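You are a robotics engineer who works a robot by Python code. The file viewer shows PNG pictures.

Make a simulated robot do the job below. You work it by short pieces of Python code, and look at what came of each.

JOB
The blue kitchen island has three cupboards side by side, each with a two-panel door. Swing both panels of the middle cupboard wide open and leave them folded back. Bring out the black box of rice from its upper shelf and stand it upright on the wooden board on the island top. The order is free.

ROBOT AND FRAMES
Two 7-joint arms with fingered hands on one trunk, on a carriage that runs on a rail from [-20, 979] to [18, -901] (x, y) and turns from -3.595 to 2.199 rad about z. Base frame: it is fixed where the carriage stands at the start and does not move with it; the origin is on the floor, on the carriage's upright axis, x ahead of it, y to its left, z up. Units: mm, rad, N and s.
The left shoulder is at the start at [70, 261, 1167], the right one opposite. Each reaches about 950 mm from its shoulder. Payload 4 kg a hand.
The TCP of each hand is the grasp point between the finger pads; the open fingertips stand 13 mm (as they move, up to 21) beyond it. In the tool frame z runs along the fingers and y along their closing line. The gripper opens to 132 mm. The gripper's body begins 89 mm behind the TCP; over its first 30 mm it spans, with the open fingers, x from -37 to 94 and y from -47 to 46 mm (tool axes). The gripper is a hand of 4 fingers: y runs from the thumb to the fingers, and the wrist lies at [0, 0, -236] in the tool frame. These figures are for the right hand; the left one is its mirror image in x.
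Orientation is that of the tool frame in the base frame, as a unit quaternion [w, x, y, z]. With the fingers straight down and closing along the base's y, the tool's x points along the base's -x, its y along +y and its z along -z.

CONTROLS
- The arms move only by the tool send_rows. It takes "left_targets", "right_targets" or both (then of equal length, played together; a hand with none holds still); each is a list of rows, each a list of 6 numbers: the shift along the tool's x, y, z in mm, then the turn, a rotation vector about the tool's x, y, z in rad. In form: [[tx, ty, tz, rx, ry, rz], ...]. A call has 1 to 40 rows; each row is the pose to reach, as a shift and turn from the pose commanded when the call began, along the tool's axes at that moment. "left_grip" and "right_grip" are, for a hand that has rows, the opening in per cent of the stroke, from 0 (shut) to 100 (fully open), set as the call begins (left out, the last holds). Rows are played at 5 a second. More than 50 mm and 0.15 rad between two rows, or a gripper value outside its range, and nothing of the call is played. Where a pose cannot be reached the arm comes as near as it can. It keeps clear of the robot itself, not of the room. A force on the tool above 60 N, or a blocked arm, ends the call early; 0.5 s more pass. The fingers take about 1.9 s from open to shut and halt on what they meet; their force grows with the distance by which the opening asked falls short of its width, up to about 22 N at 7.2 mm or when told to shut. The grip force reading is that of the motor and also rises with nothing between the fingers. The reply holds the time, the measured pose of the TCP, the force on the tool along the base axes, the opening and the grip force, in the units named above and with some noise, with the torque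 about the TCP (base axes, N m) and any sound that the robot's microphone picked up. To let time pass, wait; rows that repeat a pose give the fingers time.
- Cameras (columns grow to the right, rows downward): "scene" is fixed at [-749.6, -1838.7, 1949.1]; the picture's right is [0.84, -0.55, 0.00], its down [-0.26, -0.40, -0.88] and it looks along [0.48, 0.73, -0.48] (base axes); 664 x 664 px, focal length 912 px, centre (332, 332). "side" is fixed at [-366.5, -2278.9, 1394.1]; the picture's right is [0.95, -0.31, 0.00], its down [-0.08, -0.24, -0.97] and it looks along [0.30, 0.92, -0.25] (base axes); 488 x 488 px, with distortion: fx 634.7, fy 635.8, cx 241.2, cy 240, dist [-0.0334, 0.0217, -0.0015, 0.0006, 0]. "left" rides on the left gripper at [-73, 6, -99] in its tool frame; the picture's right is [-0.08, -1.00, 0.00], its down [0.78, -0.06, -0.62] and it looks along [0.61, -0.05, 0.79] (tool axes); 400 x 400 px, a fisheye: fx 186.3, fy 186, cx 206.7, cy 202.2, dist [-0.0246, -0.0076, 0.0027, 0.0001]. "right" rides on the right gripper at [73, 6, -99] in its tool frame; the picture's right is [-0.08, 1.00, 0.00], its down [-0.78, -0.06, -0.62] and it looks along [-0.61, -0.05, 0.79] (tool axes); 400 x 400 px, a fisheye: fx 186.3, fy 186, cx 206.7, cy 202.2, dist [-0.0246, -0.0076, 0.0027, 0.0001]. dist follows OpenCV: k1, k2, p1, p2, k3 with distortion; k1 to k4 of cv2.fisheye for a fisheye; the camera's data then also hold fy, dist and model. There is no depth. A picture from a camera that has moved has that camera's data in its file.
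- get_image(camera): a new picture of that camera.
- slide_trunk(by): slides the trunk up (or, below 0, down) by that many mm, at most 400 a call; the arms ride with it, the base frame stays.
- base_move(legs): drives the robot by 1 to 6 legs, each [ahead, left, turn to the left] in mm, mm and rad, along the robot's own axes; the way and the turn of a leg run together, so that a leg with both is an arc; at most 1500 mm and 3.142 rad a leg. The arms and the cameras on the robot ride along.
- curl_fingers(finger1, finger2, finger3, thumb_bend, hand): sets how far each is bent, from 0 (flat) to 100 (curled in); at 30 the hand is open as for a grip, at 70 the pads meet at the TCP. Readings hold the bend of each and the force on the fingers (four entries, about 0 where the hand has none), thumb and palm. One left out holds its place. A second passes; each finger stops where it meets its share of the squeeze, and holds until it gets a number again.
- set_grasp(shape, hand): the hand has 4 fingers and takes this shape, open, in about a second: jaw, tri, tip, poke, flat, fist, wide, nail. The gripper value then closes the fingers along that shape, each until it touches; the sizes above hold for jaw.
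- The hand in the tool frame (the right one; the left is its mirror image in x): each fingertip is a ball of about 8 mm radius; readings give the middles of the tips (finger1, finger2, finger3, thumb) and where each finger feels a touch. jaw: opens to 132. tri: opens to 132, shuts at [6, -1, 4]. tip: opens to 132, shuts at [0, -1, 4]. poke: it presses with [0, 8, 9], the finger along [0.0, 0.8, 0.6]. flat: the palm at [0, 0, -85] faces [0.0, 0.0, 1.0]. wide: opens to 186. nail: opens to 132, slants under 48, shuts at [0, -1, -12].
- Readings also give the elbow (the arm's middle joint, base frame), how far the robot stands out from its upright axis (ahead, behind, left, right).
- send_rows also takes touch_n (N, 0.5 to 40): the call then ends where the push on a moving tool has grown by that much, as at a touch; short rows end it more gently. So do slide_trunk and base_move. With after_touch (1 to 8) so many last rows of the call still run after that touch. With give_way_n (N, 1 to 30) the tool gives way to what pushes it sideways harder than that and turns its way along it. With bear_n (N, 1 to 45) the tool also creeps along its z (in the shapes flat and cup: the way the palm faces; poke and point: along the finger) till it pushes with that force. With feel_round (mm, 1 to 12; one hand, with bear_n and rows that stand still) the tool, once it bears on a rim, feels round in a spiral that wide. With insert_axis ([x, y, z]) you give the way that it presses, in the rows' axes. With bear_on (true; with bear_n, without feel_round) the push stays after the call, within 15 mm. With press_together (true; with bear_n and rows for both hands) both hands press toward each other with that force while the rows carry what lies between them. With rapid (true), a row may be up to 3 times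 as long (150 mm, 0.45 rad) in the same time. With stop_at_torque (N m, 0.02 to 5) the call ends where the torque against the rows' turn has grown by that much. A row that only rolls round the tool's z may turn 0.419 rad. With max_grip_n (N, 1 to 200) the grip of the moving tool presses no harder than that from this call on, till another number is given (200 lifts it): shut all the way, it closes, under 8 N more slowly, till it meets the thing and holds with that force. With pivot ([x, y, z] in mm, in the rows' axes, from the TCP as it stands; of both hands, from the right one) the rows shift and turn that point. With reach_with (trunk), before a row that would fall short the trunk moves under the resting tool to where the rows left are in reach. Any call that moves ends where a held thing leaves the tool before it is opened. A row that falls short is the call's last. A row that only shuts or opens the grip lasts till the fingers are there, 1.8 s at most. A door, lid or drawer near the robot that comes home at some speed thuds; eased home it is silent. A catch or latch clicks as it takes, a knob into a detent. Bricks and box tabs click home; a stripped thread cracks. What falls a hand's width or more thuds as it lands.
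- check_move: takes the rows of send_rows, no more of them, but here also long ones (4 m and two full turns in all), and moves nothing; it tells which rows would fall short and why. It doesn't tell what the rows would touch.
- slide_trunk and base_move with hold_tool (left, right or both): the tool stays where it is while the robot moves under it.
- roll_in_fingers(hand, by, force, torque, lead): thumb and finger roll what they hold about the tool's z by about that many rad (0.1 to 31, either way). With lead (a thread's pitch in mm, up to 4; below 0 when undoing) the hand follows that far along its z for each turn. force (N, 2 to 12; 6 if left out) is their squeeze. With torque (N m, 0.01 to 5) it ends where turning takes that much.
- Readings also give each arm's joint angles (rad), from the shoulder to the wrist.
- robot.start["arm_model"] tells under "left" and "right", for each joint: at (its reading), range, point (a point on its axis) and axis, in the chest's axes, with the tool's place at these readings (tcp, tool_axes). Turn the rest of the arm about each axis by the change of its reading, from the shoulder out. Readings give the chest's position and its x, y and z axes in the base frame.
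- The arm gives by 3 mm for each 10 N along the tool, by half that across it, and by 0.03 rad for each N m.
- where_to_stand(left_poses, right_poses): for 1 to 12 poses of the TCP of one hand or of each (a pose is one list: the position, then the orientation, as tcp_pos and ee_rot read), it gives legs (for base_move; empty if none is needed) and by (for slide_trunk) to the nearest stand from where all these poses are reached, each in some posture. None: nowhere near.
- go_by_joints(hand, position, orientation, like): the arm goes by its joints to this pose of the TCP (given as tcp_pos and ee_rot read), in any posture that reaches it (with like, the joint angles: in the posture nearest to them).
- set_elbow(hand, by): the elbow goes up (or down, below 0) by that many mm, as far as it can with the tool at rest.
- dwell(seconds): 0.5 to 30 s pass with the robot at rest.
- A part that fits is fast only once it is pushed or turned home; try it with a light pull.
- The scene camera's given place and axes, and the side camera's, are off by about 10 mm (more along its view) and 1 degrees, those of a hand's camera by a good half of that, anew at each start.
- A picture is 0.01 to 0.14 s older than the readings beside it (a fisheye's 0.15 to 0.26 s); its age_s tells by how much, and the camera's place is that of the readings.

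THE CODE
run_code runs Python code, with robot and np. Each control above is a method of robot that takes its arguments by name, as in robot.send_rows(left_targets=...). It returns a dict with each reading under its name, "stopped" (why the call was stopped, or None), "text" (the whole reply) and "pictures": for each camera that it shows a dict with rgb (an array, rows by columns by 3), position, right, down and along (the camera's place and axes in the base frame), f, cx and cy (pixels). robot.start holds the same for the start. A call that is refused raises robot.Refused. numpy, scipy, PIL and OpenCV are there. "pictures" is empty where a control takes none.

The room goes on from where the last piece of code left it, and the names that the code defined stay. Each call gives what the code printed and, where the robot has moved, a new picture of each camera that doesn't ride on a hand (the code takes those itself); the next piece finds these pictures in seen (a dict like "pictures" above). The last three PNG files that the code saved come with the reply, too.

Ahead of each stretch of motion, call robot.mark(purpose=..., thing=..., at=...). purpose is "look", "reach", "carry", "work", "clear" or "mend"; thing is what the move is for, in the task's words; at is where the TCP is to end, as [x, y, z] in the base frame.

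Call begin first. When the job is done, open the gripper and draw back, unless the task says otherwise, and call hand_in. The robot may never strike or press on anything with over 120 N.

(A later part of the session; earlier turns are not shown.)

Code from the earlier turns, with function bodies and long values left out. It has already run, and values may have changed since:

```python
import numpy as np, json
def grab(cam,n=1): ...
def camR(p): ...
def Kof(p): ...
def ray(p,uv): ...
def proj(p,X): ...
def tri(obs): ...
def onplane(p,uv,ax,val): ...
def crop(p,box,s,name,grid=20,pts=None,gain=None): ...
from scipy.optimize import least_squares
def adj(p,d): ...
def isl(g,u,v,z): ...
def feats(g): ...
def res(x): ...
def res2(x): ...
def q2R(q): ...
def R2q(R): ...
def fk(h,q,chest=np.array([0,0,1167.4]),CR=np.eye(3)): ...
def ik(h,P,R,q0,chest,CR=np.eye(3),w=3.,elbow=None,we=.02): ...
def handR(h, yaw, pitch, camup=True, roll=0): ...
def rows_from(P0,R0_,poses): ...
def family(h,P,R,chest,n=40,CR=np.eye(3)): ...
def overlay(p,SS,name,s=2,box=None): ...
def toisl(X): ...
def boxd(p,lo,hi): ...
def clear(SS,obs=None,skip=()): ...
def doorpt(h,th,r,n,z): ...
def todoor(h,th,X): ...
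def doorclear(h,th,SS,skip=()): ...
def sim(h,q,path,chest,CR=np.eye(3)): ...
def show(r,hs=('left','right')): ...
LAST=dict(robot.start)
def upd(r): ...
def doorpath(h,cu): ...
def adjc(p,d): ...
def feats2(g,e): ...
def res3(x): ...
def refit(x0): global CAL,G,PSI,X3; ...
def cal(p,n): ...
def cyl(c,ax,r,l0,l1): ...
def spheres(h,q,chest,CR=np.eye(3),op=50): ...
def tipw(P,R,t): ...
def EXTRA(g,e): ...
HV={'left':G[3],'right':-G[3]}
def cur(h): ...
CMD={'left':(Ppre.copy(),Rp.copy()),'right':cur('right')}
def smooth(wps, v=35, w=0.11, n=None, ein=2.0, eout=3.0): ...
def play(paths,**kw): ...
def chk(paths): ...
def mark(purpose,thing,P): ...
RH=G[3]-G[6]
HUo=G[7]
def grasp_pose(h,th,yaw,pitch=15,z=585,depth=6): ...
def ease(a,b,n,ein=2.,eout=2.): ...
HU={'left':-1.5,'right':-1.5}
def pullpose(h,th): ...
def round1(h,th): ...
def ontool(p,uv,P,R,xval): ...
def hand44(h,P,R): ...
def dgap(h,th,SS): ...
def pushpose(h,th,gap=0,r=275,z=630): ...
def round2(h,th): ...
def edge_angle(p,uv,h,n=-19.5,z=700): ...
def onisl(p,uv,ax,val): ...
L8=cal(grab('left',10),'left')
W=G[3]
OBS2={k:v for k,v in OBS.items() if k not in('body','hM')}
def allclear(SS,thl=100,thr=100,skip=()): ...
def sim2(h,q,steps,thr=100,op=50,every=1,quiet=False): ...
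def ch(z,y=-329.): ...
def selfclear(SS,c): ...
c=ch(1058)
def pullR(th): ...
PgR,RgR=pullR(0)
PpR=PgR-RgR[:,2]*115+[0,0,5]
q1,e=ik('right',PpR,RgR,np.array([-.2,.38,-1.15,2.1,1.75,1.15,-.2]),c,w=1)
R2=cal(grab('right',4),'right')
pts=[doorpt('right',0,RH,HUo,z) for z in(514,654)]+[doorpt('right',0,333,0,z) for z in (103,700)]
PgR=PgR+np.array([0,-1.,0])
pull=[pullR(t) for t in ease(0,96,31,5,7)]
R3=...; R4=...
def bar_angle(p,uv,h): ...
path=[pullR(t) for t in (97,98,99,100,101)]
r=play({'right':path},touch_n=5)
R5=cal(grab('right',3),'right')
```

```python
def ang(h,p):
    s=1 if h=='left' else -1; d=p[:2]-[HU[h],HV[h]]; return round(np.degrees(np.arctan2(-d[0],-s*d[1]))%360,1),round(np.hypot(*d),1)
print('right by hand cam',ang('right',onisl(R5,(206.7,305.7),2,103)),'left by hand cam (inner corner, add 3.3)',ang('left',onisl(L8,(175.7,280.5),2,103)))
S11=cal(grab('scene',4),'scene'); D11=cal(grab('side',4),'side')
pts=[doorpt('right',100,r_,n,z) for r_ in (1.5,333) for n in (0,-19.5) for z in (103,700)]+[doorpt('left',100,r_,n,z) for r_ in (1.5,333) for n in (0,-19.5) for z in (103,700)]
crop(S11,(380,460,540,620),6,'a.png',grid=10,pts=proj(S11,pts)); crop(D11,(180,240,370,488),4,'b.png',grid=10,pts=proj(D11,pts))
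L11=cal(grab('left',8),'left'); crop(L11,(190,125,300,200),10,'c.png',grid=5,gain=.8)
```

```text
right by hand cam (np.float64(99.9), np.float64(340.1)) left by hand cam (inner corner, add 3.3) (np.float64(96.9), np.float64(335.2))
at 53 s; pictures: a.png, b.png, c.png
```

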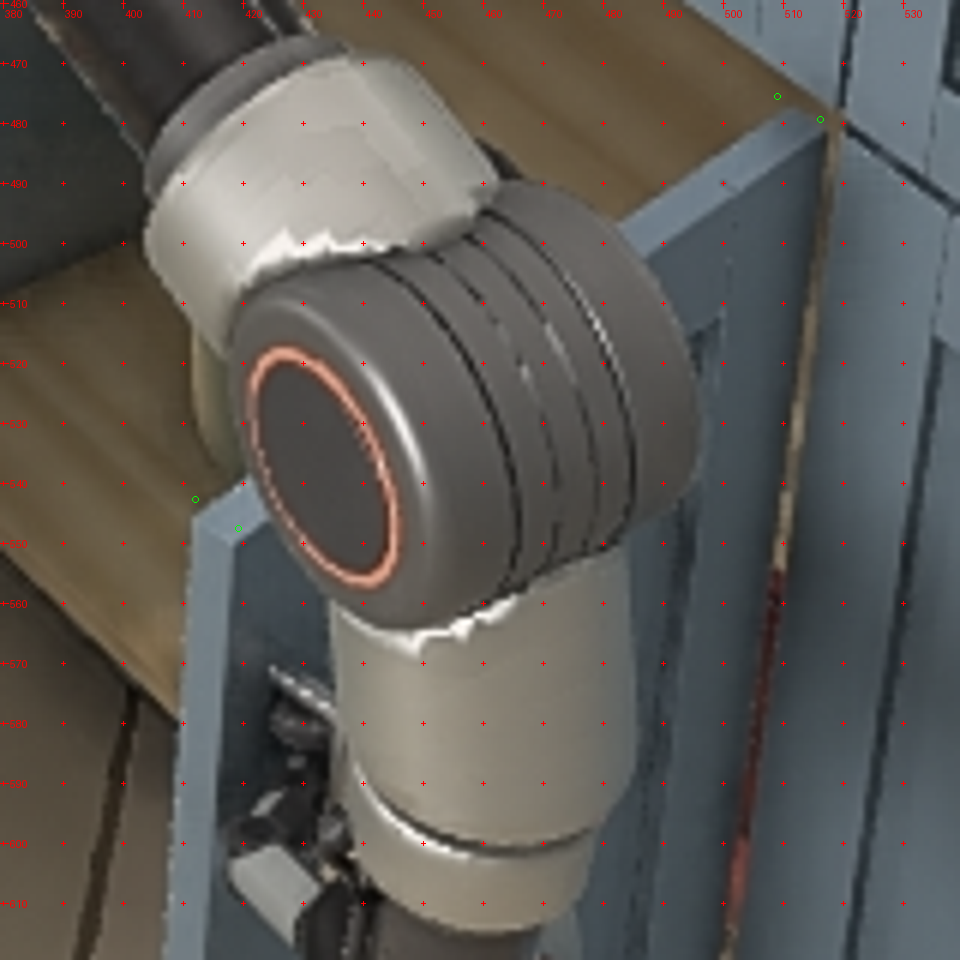

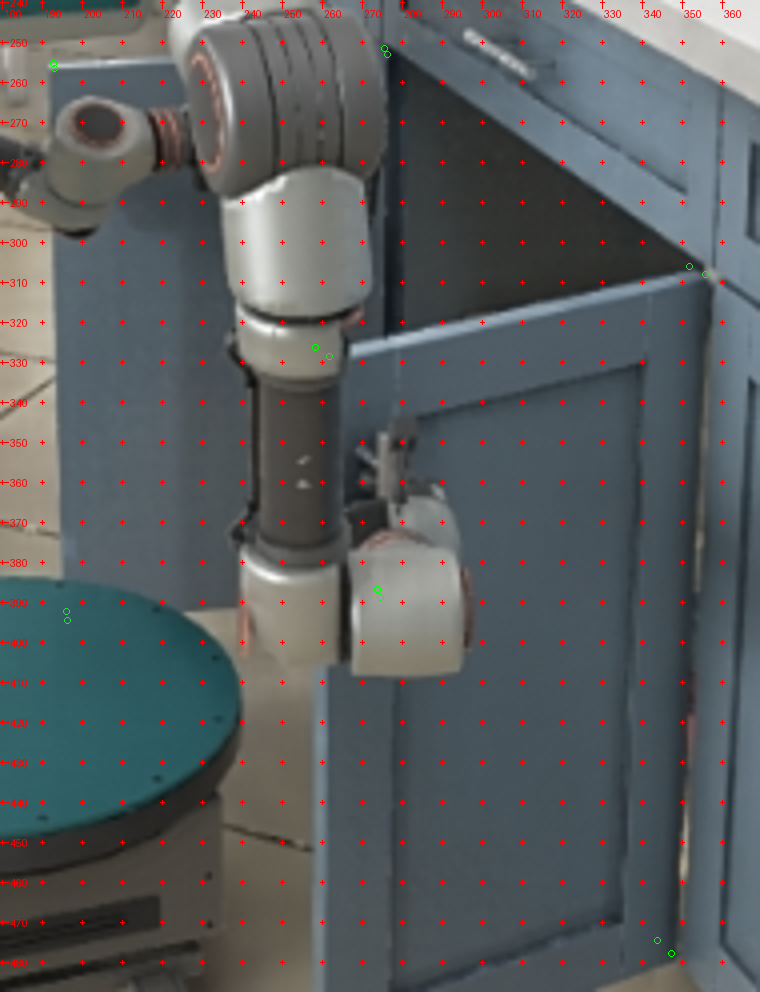

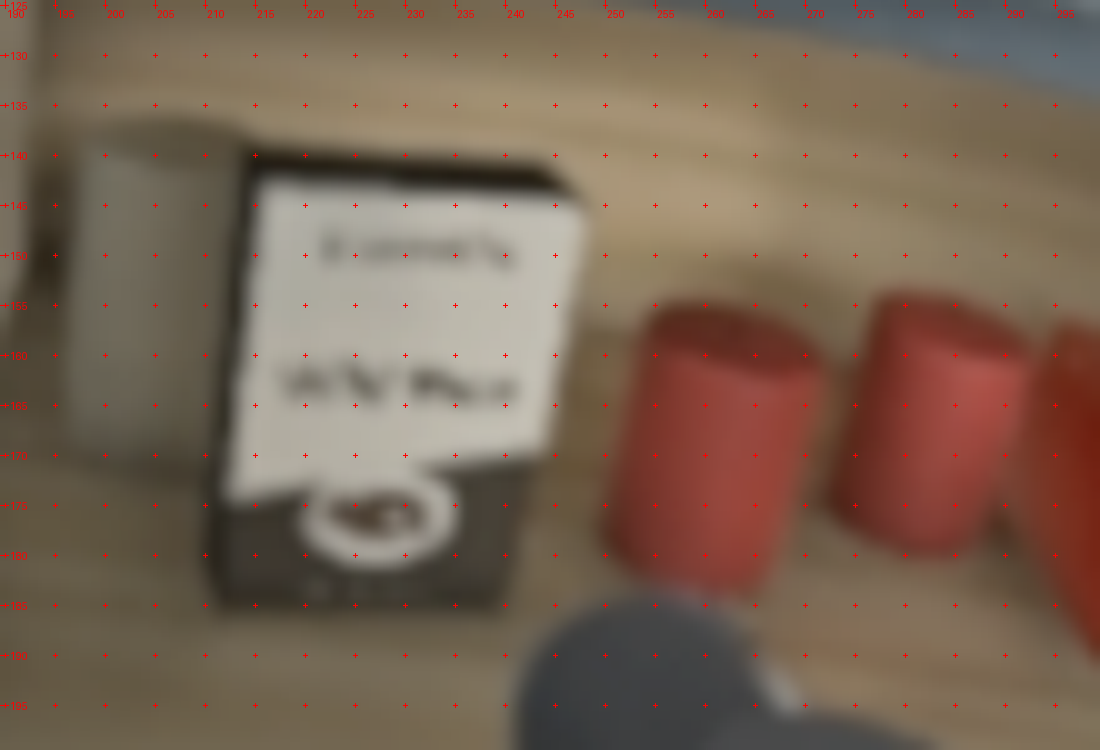

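```python
P,R=CMD['right']
hold=[(P-R[:,2]*d,R) for d in (0,2,5,9)]
path=hold+smooth([hold[-1],(P-R[:,2]*55,R),(P-R[:,2]*95+[-10,0,10],handR('right',66,13))],v=26,ein=2,eout=2)
if chk({'right':path}):
    mark('clear','right panel of the middle cupboard',path[-1][0])
    r=play({'right':path},right_grip=36)
R6=cal(grab('right',3),'right'); crop(R6,(100,60,300,330),3,'a.png',grid=10,pts=proj(R6,[doorpt('right',100,RH,HUo,z) for z in(514,654)]+[doorpt('right',100,333,0,103)]))
crop(R2,(115,85,190,155),12,'b.png',grid=5,gain=.7); crop(R3,(98,90,168,165),12,'c.png',grid=5,gain=.7)
```

```text
every row is in reach
t 56.9 stopped None base [6.7, -330.6, -0.008] chest [6.4, -327.4, 1056.2] [-534.0, 406.0]
right [171.5, -832.8, 614.6] yaw 66.3 pitch 13.4 F [-1.1, 0.2, 0.0] T [0.02, 0.04, 0.0] op 48.0 gf 0.0 ff [0.1, 0.0, 0.1, 0.0, 0.1, 0.1]
    q [-0.201, 1.499, -1.497, 1.419, 0.422, 1.463, 1.48] el [65.1, -959.7, 1001.8]
  * right joints allow a turn about the tool's z of [1.396, -4.538]
at 57 s; pictures: scene, side, a.png, b.png, c.png
```

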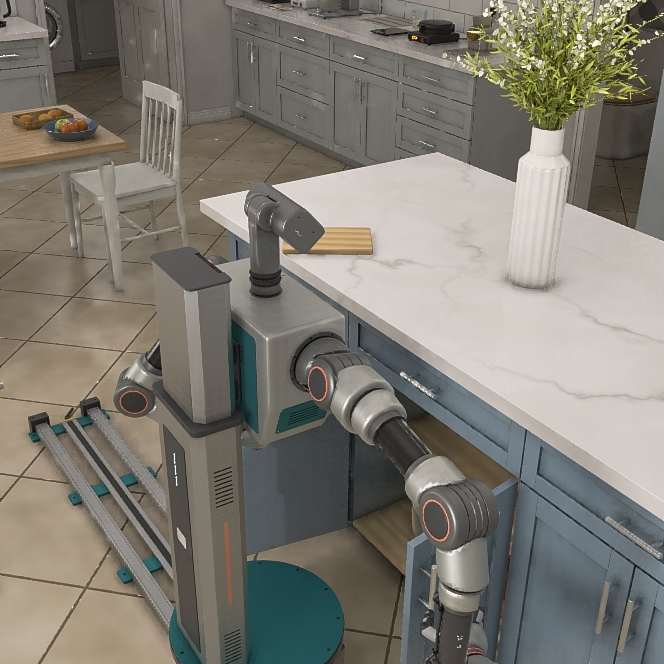

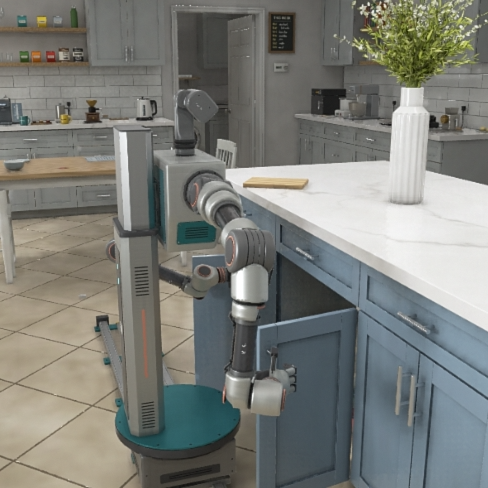

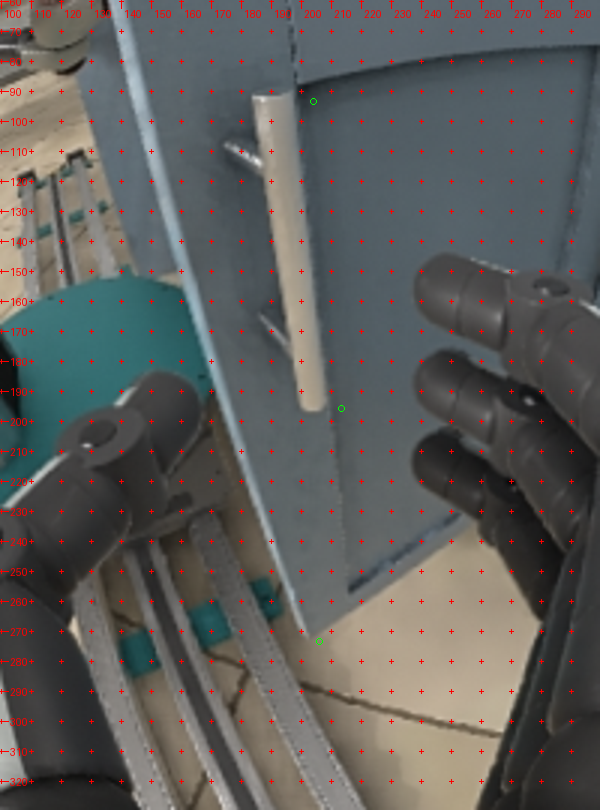

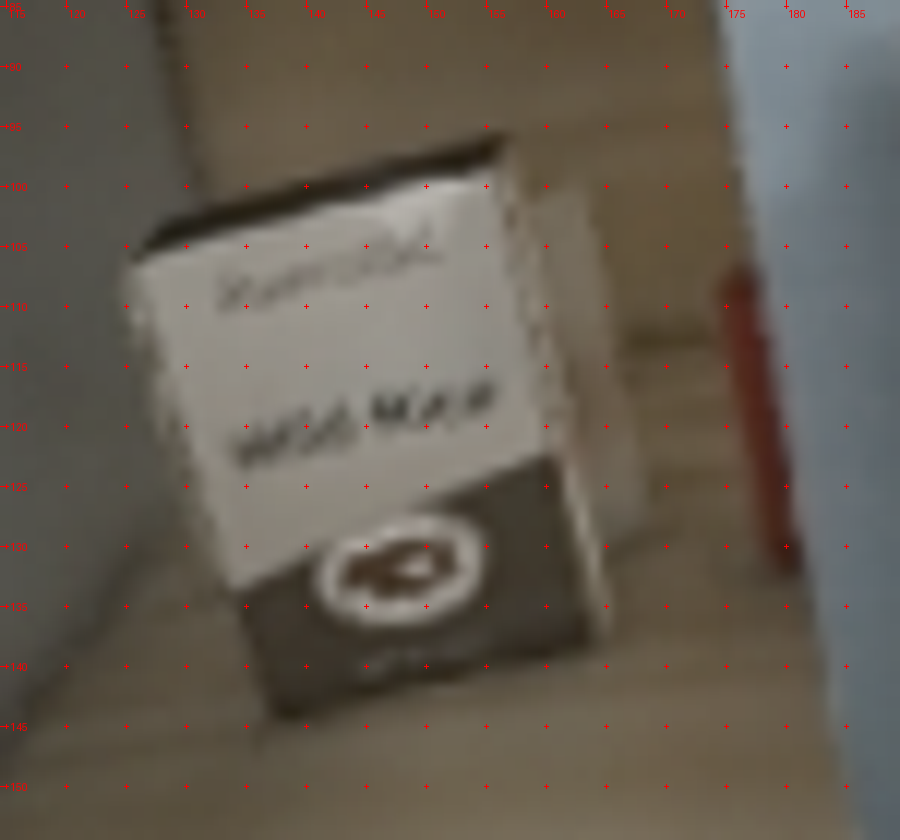

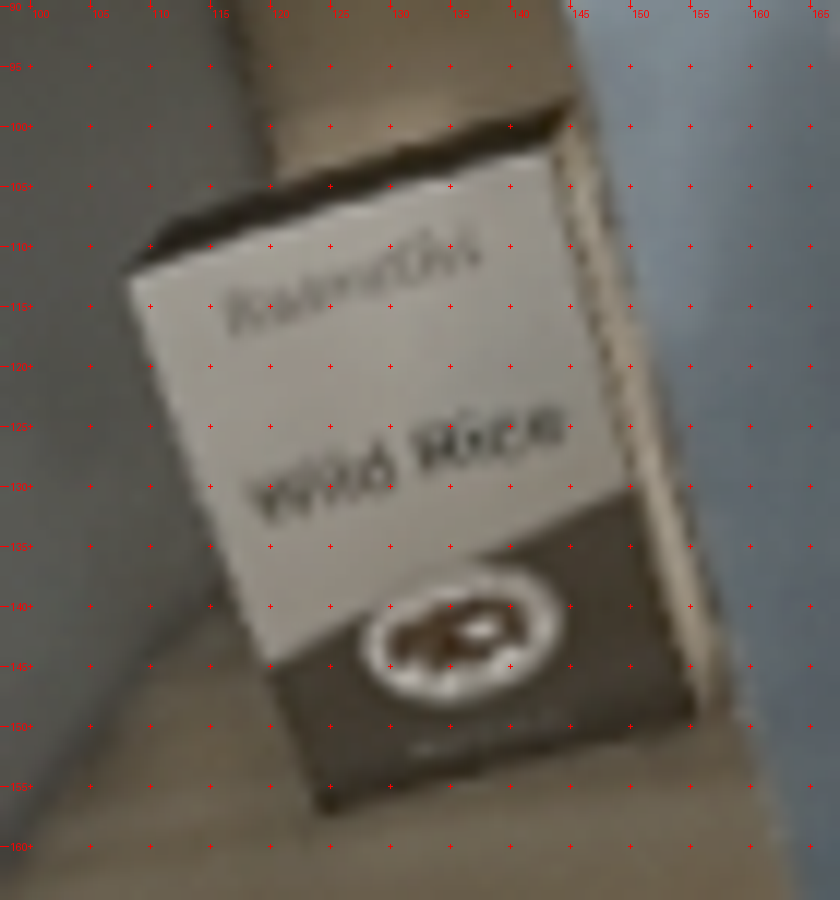

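```python
print('right door',ang('right',onisl(R6,(203,272),2,103)))
def boxpt(b,a,l,t):
    # b: x,y (front face centre), yaw, width, thickness, z0, height ; a: 0 front 1 back ; l: +1 left ; t: 0 bottom 1 top
    n=np.array([np.cos(b[2]),np.sin(b[2]),0]); e=np.array([-n[1],n[0],0])
    return np.array([b[0],b[1],b[5]+t*b[6]])+n*a*b[4]+e*l*b[3]/2
BO=[(L8,(0,1,1),(293.5,70.5)),(L11,(0,1,1),(215.3,142.3)),(R2,(0,1,1),(125.5,106.3)),(R3,(0,1,1),(108,112.5)),
(L8,(0,-1,1),(319.3,80.5)),(L11,(0,-1,1),(248.3,144.7)),(R2,(0,-1,1),(155.7,98.7)),(R3,(0,-1,1),(143,101.7)),
(L8,(0,1,0),(282,103.5)),(L11,(0,1,0),(211.5,185.3)),(R2,(0,1,0),(137.3,144.3)),(R3,(0,1,0),(124,157.3)),
(L8,(0,-1,0),(304.7,110.5)),(L11,(0,-1,0),(239.7,185.5)),(R2,(0,-1,0),(163.7,138.3)),(R3,(0,-1,0),(155.5,149.3)),
(L8,(1,1,1),(291.5,67.8)),(L11,(1,1,1),(213.5,139)),(R3,(1,1,1),(111.7,107.7)),(L11,(1,-1,1),(244,140.7)),(R2,(1,-1,1),(157,95.5)),(R3,(1,-1,1),(145.3,97.5))]
def fitbox(BO,b0):
    ids=[]
    for p,_,_ in BO:
        if not any(p is q for q in ids): ids.append(p)
    def f(x):
        r=[]
        for p,k,uv in BO:
            i=[j for j,q in enumerate(ids) if q is p][0]
            r+=list((proj(adjc(p,np.r_[0,0,0,x[7+3*i:10+3*i]]),boxpt(x,*k))-uv)/.5)
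        return np.r_[r,x[7:]/.005,(x[5]-409)/3]
    s=least_squares(f,np.r_[b0,np.zeros(3*len(ids))],x_scale='jac'); print(s.x[:7],np.sqrt(np.diag(np.linalg.inv(s.jac.T@s.jac)))[:7],'rms',np.sqrt(np.mean(s.fun**2))*.5,'yaw',np.degrees(s.x[2])); return s.x[:7]
BX=fitbox(BO,[820,-160,.25,103,33,409,150])
print('can1',onplane(L11,(249.5,178),2,409),onplane(L11,(258,184.5),2,409),'top',onplane(L11,(262.5,158.5),0,885),'jar',onplane(L11,(196,168),2,409),onplane(L11,(207,172),2,409),onplane(R2,(168,128),2,409))
```

```text
right door (np.float64(98.1), np.float64(338.2))
[ 811.268 -151.967    0.194   98.158   38.563  411.162  147.226] [4.055 1.694 0.014 0.938 2.234 2.209 1.256] rms 0.3093445019819205 yaw 11.09354049862908
can1 [ 889.149 -241.166  409.   ] [ 851.067 -268.597  409.   ] top [ 885.    -270.412  496.582] jar [915.834 -38.886 409.   ] [894.02  -82.762 409.   ] [ 905.633 -196.026  409.   ]
at 57 s; pictures: none, as the robot has not moved
```

```python
mark('reach','black box of rice',[391,-218,543])
r=upd(robot.base_move(legs=[[2.2,-110,0]])); show(r,['left'])
if r['stopped'] is None:
    r=upd(robot.slide_trunk(by=-127)); show(r)
CMD['left']=cur('left'); CMD['right']=cur('right')
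L12=cal(grab('left',8),'left'); pts=[boxpt(BX,a,l,t) for a in (0,1) for l in(-1,1) for t in (0,1)]
crop(L12,(0,0,400,400),3,'a.png',grid=None,gain=.8); crop(L12,(150,80,270,170),10,'b.png',grid=5,gain=.8,pts=proj(L12,pts))
```

```text
t 57.9 stopped None base [7.3, -438.6, -0.007] chest [8.7, -443.0, 1056.7] [-534.0, 406.0]
left [392.4, -221.2, 670.2] yaw 5.3 pitch 0.2 F [-0.6, -0.1, 0.2] T [-0.01, 0.01, 0.02] op 44.5 gf 0.0 ff [0.0, 0.0, 0.0, 0.1, 0.0, 0.1]
    q [-0.653, 0.342, -0.375, 1.951, -2.007, -0.67, -2.571] el [-111.8, -62.0, 758.0]
t 60.0 stopped None base [7.3, -438.6, -0.007] chest [9.6, -439.8, 930.7] [-407.0, 533.0]
left [391.7, -220.2, 543.9] yaw 5.0 pitch -0.0 F [0.4, 0.3, 0.6] T [-0.01, 0.0, 0.0] op 44.5 gf 0.1 ff [0.0, 0.1, 0.0, 0.0, 0.1, 0.0]
    q [-0.654, 0.342, -0.372, 1.951, -2.011, -0.667, -2.567] el [-111.6, -60.7, 631.8]
right [174.2, -943.4, 490.1] yaw 66.4 pitch 13.3 F [1.3, 0.2, 0.4] T [-0.01, -0.01, 0.01] op 48.0 gf 0.2 ff [0.1, 0.0, 0.1, 0.0, 0.1, 0.0]
    q [-0.19, 1.499, -1.508, 1.419, 0.422, 1.463, 1.48] el [65.9, -1069.8, 871.9]
at 60 s; pictures: scene, side, a.png, b.png
```

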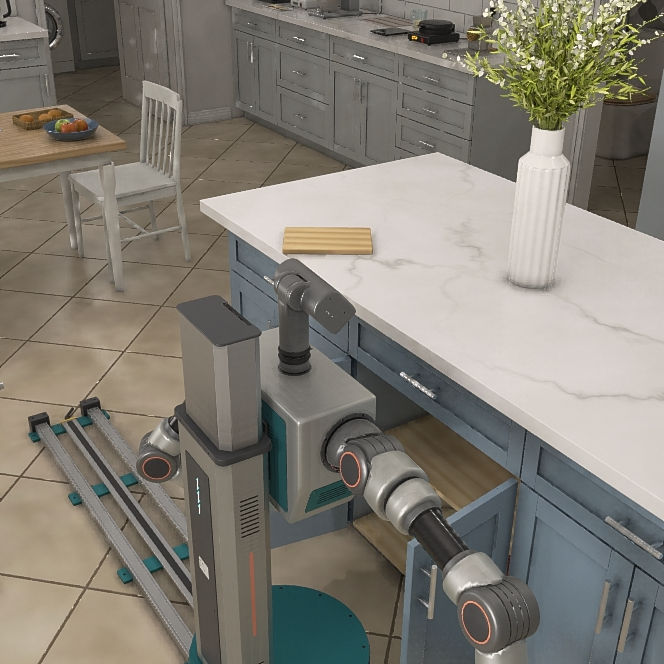

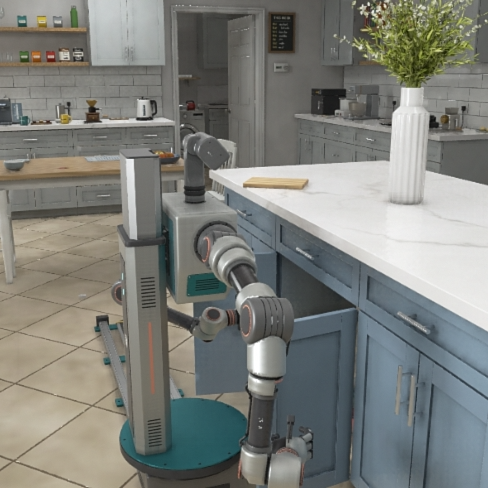

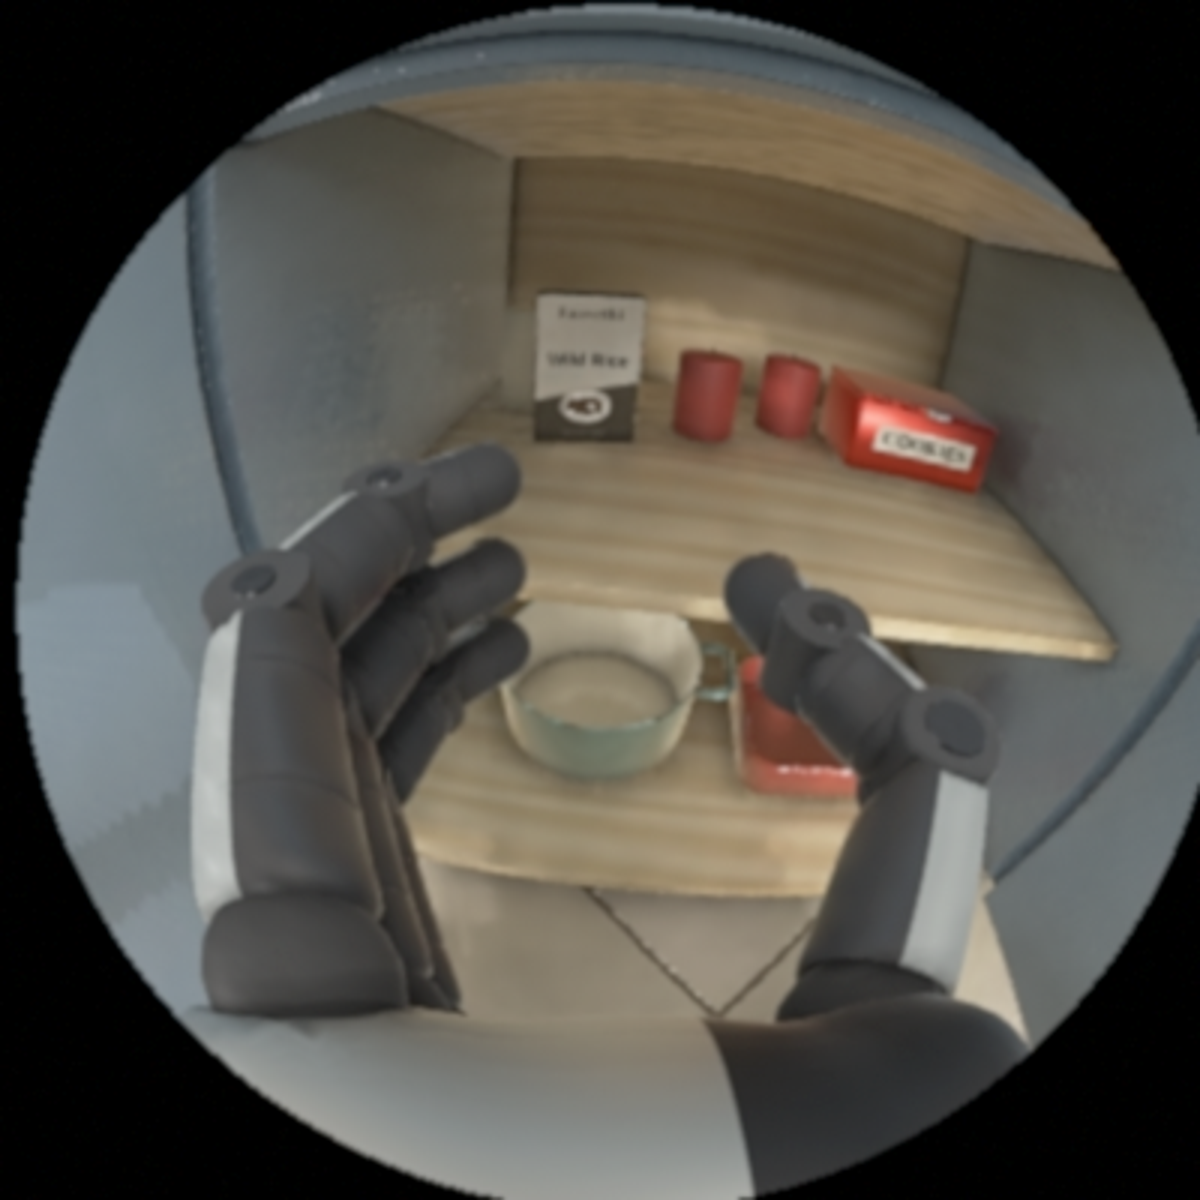

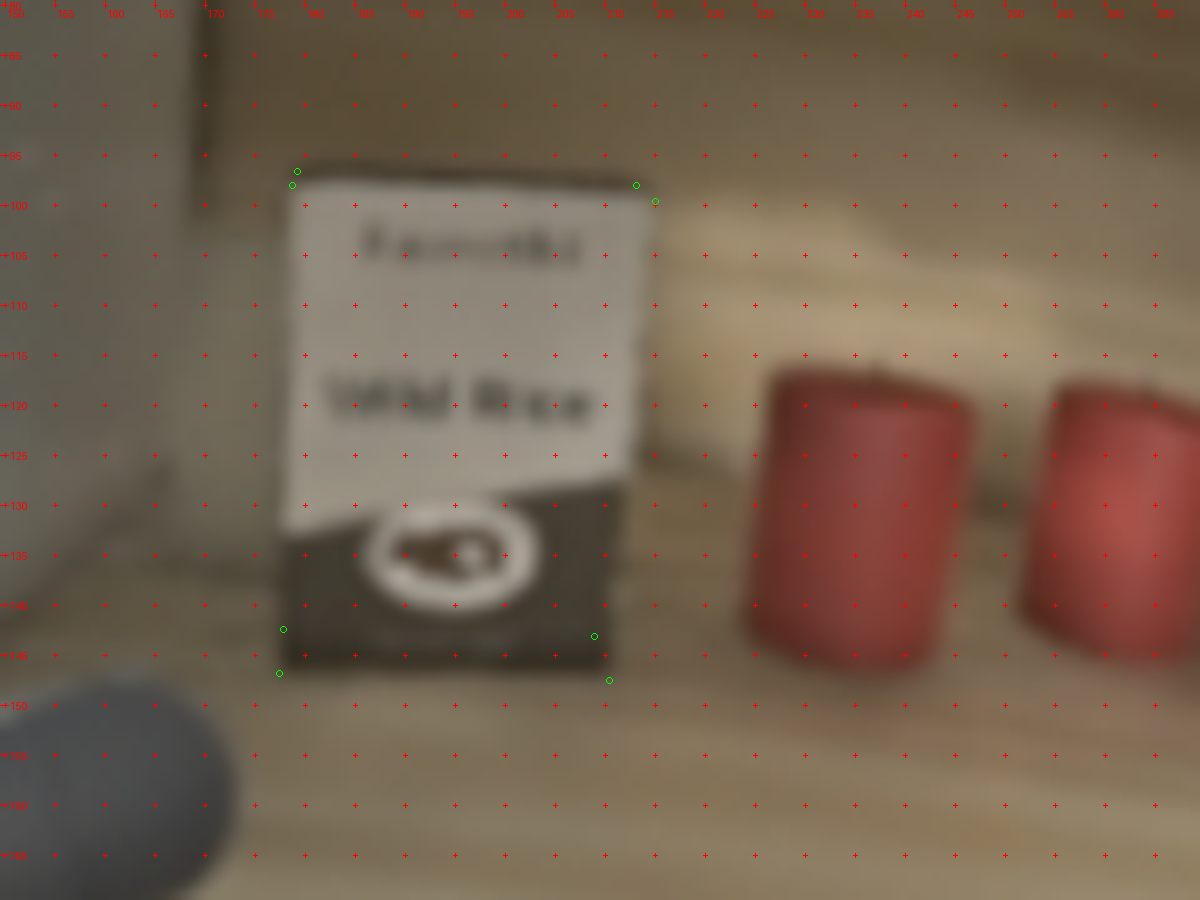

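```python
print('ceiling',onisl(L12,(200,22),0,20),onisl(L12,(172,52),1,W-19),'shelf edge',onisl(L12,(220,200),2,410))
BO+=[(L12,(0,1,1),(178.5,97.5)),(L12,(0,-1,1),(215,98.7)),(L12,(0,1,0),(177.5,146.5)),(L12,(0,-1,0),(210.5,146.7))]
BX=fitbox(BO,BX)
OBS2['shelf']=([70,-W,390],[600,W,411])
def box_grasp(b,z=521,pitch=2):
    R=handR('left',np.degrees(b[2]),pitch); P=boxpt(b,.5,0,0); P[2]=z; return P-R[:,2]*2+R[:,1]*.5,R
Pb,Rb=box_grasp(BX); Pp=Pb-Rb[:,2]*75
path=smooth([CMD['left'],(Pb-Rb[:,2]*220+[0,0,2],Rb),(Pp,Rb)],v=30,ein=3,eout=4); print(len(path),Pb)
c=np.array(LAST['chest position'])
q,w=sim2('left',LAST['left_joint angles'],[(P,R,c) for P,R in path+[(Pb,Rb)]],op=132,every=2); print(w)
ok=chk({'left':path+[(Pb,Rb)]})
if ok and w[0]>15:
    mark('reach','black box of rice',Pb)
    r=play({'left':path},left_grip=100)
    L13=cal(grab('left',6),'left'); pts=[boxpt(BX,a,l,t) for a in (0,1) for l in(-1,1) for t in (0,1)]
    crop(L13,(60,40,360,280),4,'a.png',grid=10,gain=.8,pts=proj(L13,pts))
```

```text
ceiling [ 20.    142.914 690.432] [577.493 315.768 735.144] shelf edge [ 72.054  92.515 410.   ]
[ 811.153 -151.9      0.196   98.14    38.478  411.582  147.218] [3.992 1.498 0.013 0.898 2.207 2.087 1.218] rms 0.2909976999599976 yaw 11.218404066982337
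16 [ 827.966 -148.055  521.07 ]
930 [ 399. -219.  543.] [-0.63  0.33 -0.37  1.94 -2.   -0.65 -2.57] m 0.43 e 0.0 el [-107.  -67.  627.] (131, 'finger', 'doorL') (163, 'fore', 'doorL')
930 [ 443. -214.  541.] [-0.54  0.27 -0.33  1.89 -1.94 -0.58 -2.64] m 0.36 e 0.0 el [-81. -89. 605.] (120, 'finger', 'doorL') (158, 'fore', 'doorL')
930 [ 499. -207.  537.] [-0.41  0.19 -0.28  1.81 -1.87 -0.51 -2.74] m 0.27 e 0.0 el [ -40. -118.  582.] (99, 'cam', 'ceil') (155, 'elbow2', 'doorL')
930 [ 556. -200.  534.] [-0.28  0.12 -0.24  1.7  -1.81 -0.45 -2.81] m 0.19 e 0.0 el [   7. -141.  566.] (64, 'cam', 'ceil') (152, 'elbow2', 'doorL')
930 [ 612. -191.  531.] [-0.14  0.09 -0.21  1.57 -1.78 -0.42 -2.84] m 0.16 e 0.0 el [  59. -153.  558.] (59, 'cam', 'ceil') (137, 'elbow', 'doorL')
930 [ 668. -181.  528.] [ 0.01  0.09 -0.2   1.42 -1.77 -0.4  -2.81] m 0.19 e 0.0 el [ 114. -151.  559.] (62, 'cam', 'ceil') (106, 'fore', 'shelf')
930 [ 721. -170.  525.] [ 0.16  0.12 -0.22  1.24 -1.8  -0.4  -2.71] m 0.29 e 0.0 el [ 168. -140.  569.] (52, 'block', 'shelf') (60, 'fore', 'shelf')
930 [ 750. -164.  524.] [ 0.24  0.14 -0.25  1.14 -1.83 -0.4  -2.63] m 0.37 e 0.0 el [ 199. -134.  579.] (39, 'fore', 'shelf') (39, 'fore', 'shelf')
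930 [ 828. -148.  521.] [ 0.51  0.18 -0.37  0.77 -1.96 -0.44 -2.34] m 0.59 e 0.0 el [ 286. -122.  624.] (27, 'fore', 'shelf') (27, 'fore', 'shelf')
(27, 'fore', 'shelf')
every row is in reach
t 63.6 stopped None base [7.3, -438.6, -0.007] chest [9.7, -439.9, 930.7] [-407.0, 533.0]
left [754.3, -160.8, 522.0] yaw 11.4 pitch 2.2 F [0.3, 0.7, -0.5] T [0.0, 0.02, -0.01] op 130.9 gf 0.0 ff [0.0, 0.1, 0.0, 0.0, 0.0, 0.0]
    q [0.251, 0.141, -0.236, 1.122, -1.833, -0.4, -2.635] el [201.7, -133.3, 580.5]
  * left joints allow a turn about the tool's z of [1.047, -5.585]
at 64 s; pictures: scene, side, a.png
```

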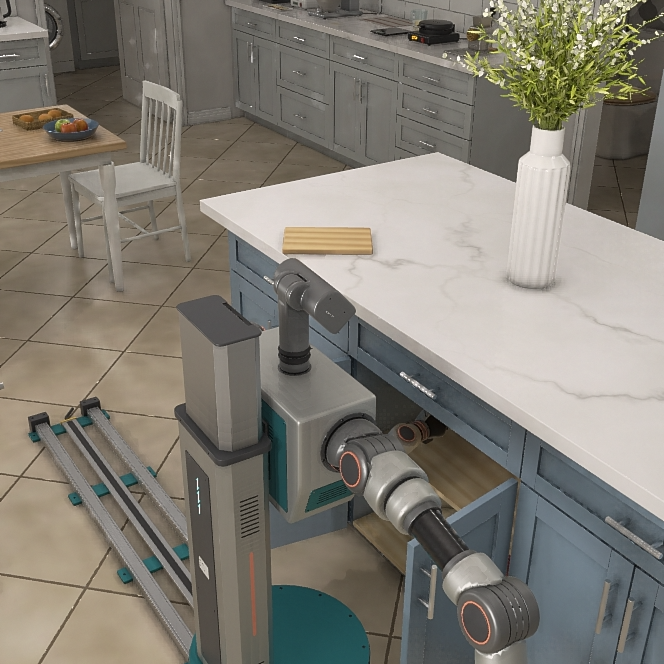

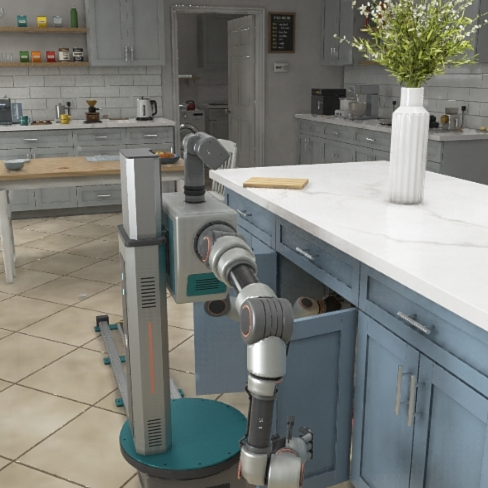

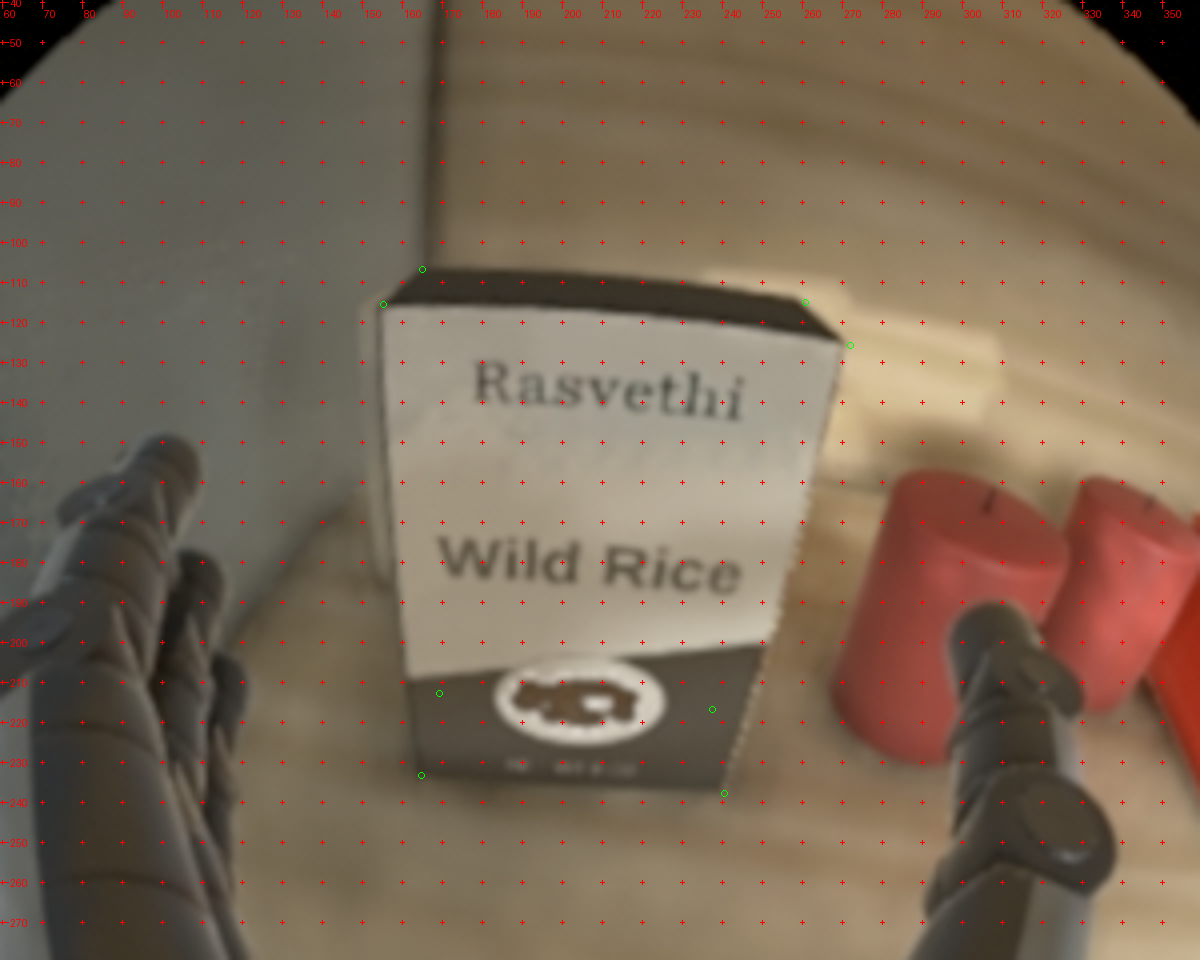

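```python
BO+=[(L13,(0,1,1),(155.3,115.7)),(L13,(0,-1,1),(270.7,125)),(L13,(0,1,0),(164.5,233)),(L13,(0,-1,0),(240.3,237.3)),(L13,(1,1,1),(164.5,106.3)),(L13,(1,-1,1),(260,114.5))]
BX=fitbox(BO,BX); Pb,Rb=box_grasp(BX); print(Pb)
path=smooth([CMD['left'],(Pb,Rb)],v=18,ein=2,eout=3)
mark('reach','black box of rice',Pb)
r=play({'left':path})
if r['stopped'] is None and max(r['left_finger forces'])<1:
    r=play({'left':[CMD['left']]*2},left_grip=0,max_grip_n=16); print(r['left_fingertips'],r['left_bend'])
L14=cal(grab('left',4),'left'); pts=[boxpt(BX,a,l,t) for a in (0,1) for l in(-1,1) for t in (0,1)]
crop(L14,(0,0,400,400),3,'a.png',grid=20,gain=.8,pts=proj(L14,pts))
```

```text
[ 812.132 -151.226    0.198   98.165   38.599  411.319  147.561] [1.218 0.755 0.008 0.637 1.184 1.133 0.825] rms 0.2771751452777163 yaw 11.34637917656547
[ 828.996 -147.332  521.07 ]
t 65.4 stopped None base [7.3, -438.6, -0.007] chest [9.7, -439.9, 930.7] [-407.0, 533.0]
left [829.7, -145.6, 519.2] yaw 11.4 pitch 2.0 F [0.1, 0.4, 0.3] T [-0.02, -0.01, -0.01] op 130.9 gf 0.0 ff [0.1, 0.0, 0.0, 0.0, 0.0, 0.1]
    q [0.518, 0.188, -0.374, 0.756, -1.953, -0.449, -2.335] el [286.8, -117.4, 622.8]
  * left joints allow a turn about the tool's z of [0.698, -5.236]
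t 67.5 stopped None base [7.3, -438.6, -0.007] chest [9.7, -439.9, 930.7] [-407.0, 533.0]
left [829.7, -146.1, 519.1] yaw 11.4 pitch 2.2 F [-0.4, -0.6, -0.1] T [0.02, 0.01, 0.04] op 95.8 gf 16.2 ff [2.4, 1.5, 2.0, 0.0, 6.2, 0.0]
    q [0.517, 0.187, -0.374, 0.756, -1.951, -0.449, -2.337] el [287.2, -124.4, 625.4]
  * left_mean force [-0.05, 0.17, -0.14]
  * left_touch [[-23.6, 48.2, 5.9], [0.0, 47.5, 5.7], [22.2, 48.2, 5.2], [-0.6, -52.3, -17.3]]
  * right_mean force [-0.01, 0.14, -0.09]
  * left joints allow a turn about the tool's z of [0.698, -5.236]
[[-22.2, 53.8, 5.2], [-0.7, 53.5, 6.4], [23.4, 54.0, 5.3], [0.5, -59.6, 4.2]] [42.0, 42.0, 42.0, 40.0]
at 67 s; pictures: scene, side, a.png
```

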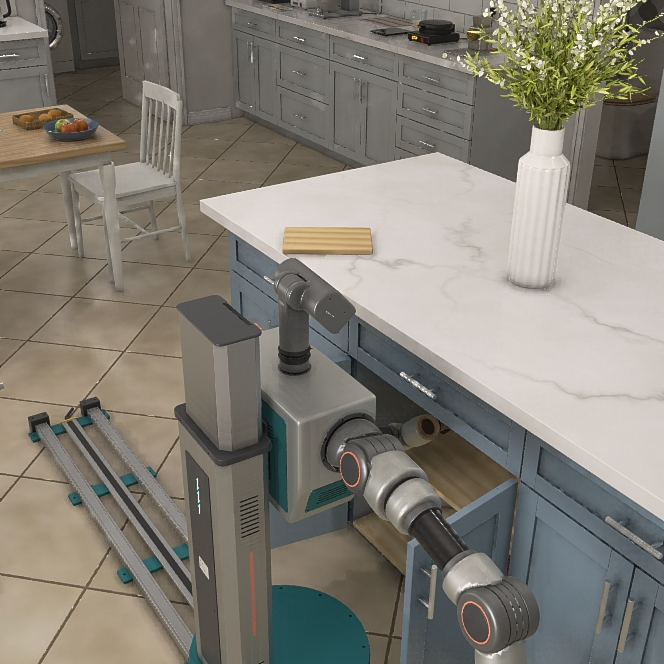

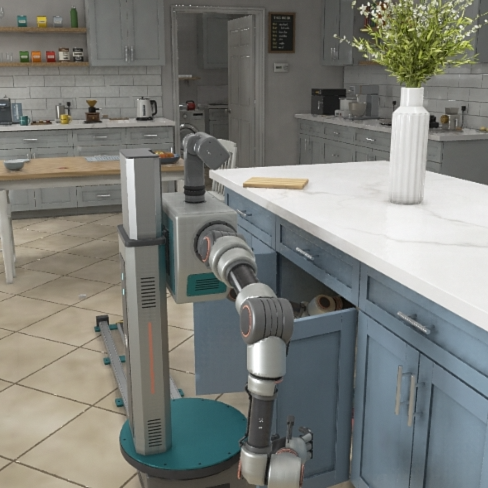

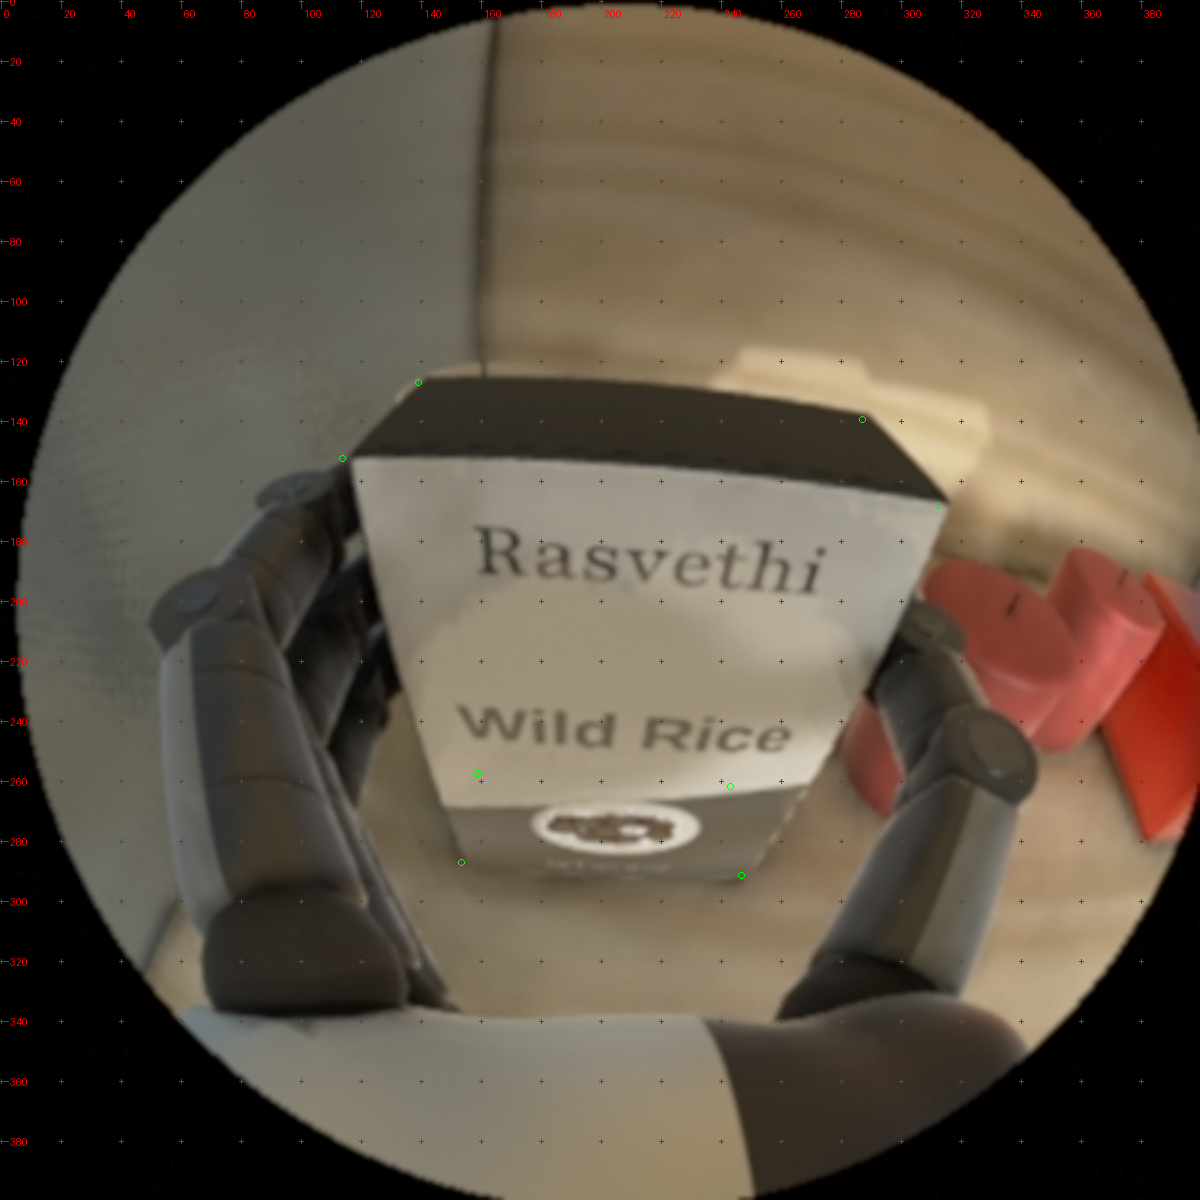

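```python
Pgrasp,Rgrasp=cur('left')
P,R=CMD['left']
path=[(P,R)]+smooth([(P,R),(P+[0,0,14]-R[:,2]*6,R),(P+[0,0,22]-R[:,2]*45,R)],v=11,ein=3,eout=2)
mark('carry','black box of rice',path[-1][0])
r=play({'left':path},left_grip=0,max_grip_n=200); print(r['left_fingertips'])
L15=cal(grab('left',4),'left'); P,R=cur('left'); pts=[P+R@Rgrasp.T@(boxpt(BX,a,l,t)-Pgrasp) for a in (0,1) for l in(-1,1) for t in (0,1)]
crop(L15,(40,80,380,340),3,'a.png',grid=20,gain=.8,pts=proj(L15,pts))
S15=cal(grab('scene',6),'scene'); D15=cal(grab('side',6),'side'); crop(D15,(230,165,320,200),13,'b.png',grid=5); crop(S15,(270,215,385,265),10,'c.png',grid=5)
```

```text
t 69.7 stopped None base [7.3, -438.6, -0.007] chest [9.9, -439.8, 930.7] [-407.0, 533.0]
left [783.5, -154.5, 544.0] yaw 11.5 pitch 2.2 F [-0.4, -0.4, -3.4] T [-0.02, 0.02, 0.03] op 91.7 gf 21.8 ff [7.5, 6.9, 7.2, 0.1, 21.7, 0.1]
    q [0.326, 0.133, -0.216, 1.073, -1.799, -0.368, -2.677] el [227.3, -134.6, 588.0]
  * left_touch [[-22.7, 48.4, 5.6], [-0.2, 48.8, 6.4], [23.4, 47.8, 5.0], [0.0, -51.3, 3.6]]
  * left joints allow a turn about the tool's z of [0.349, -5.585]
[[-23.6, 53.0, 5.3], [0.4, 52.7, 6.4], [22.7, 52.9, 5.3], [-0.1, -57.5, 3.8]]
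at 70 s; pictures: scene, side, a.png, b.png, c.png
```

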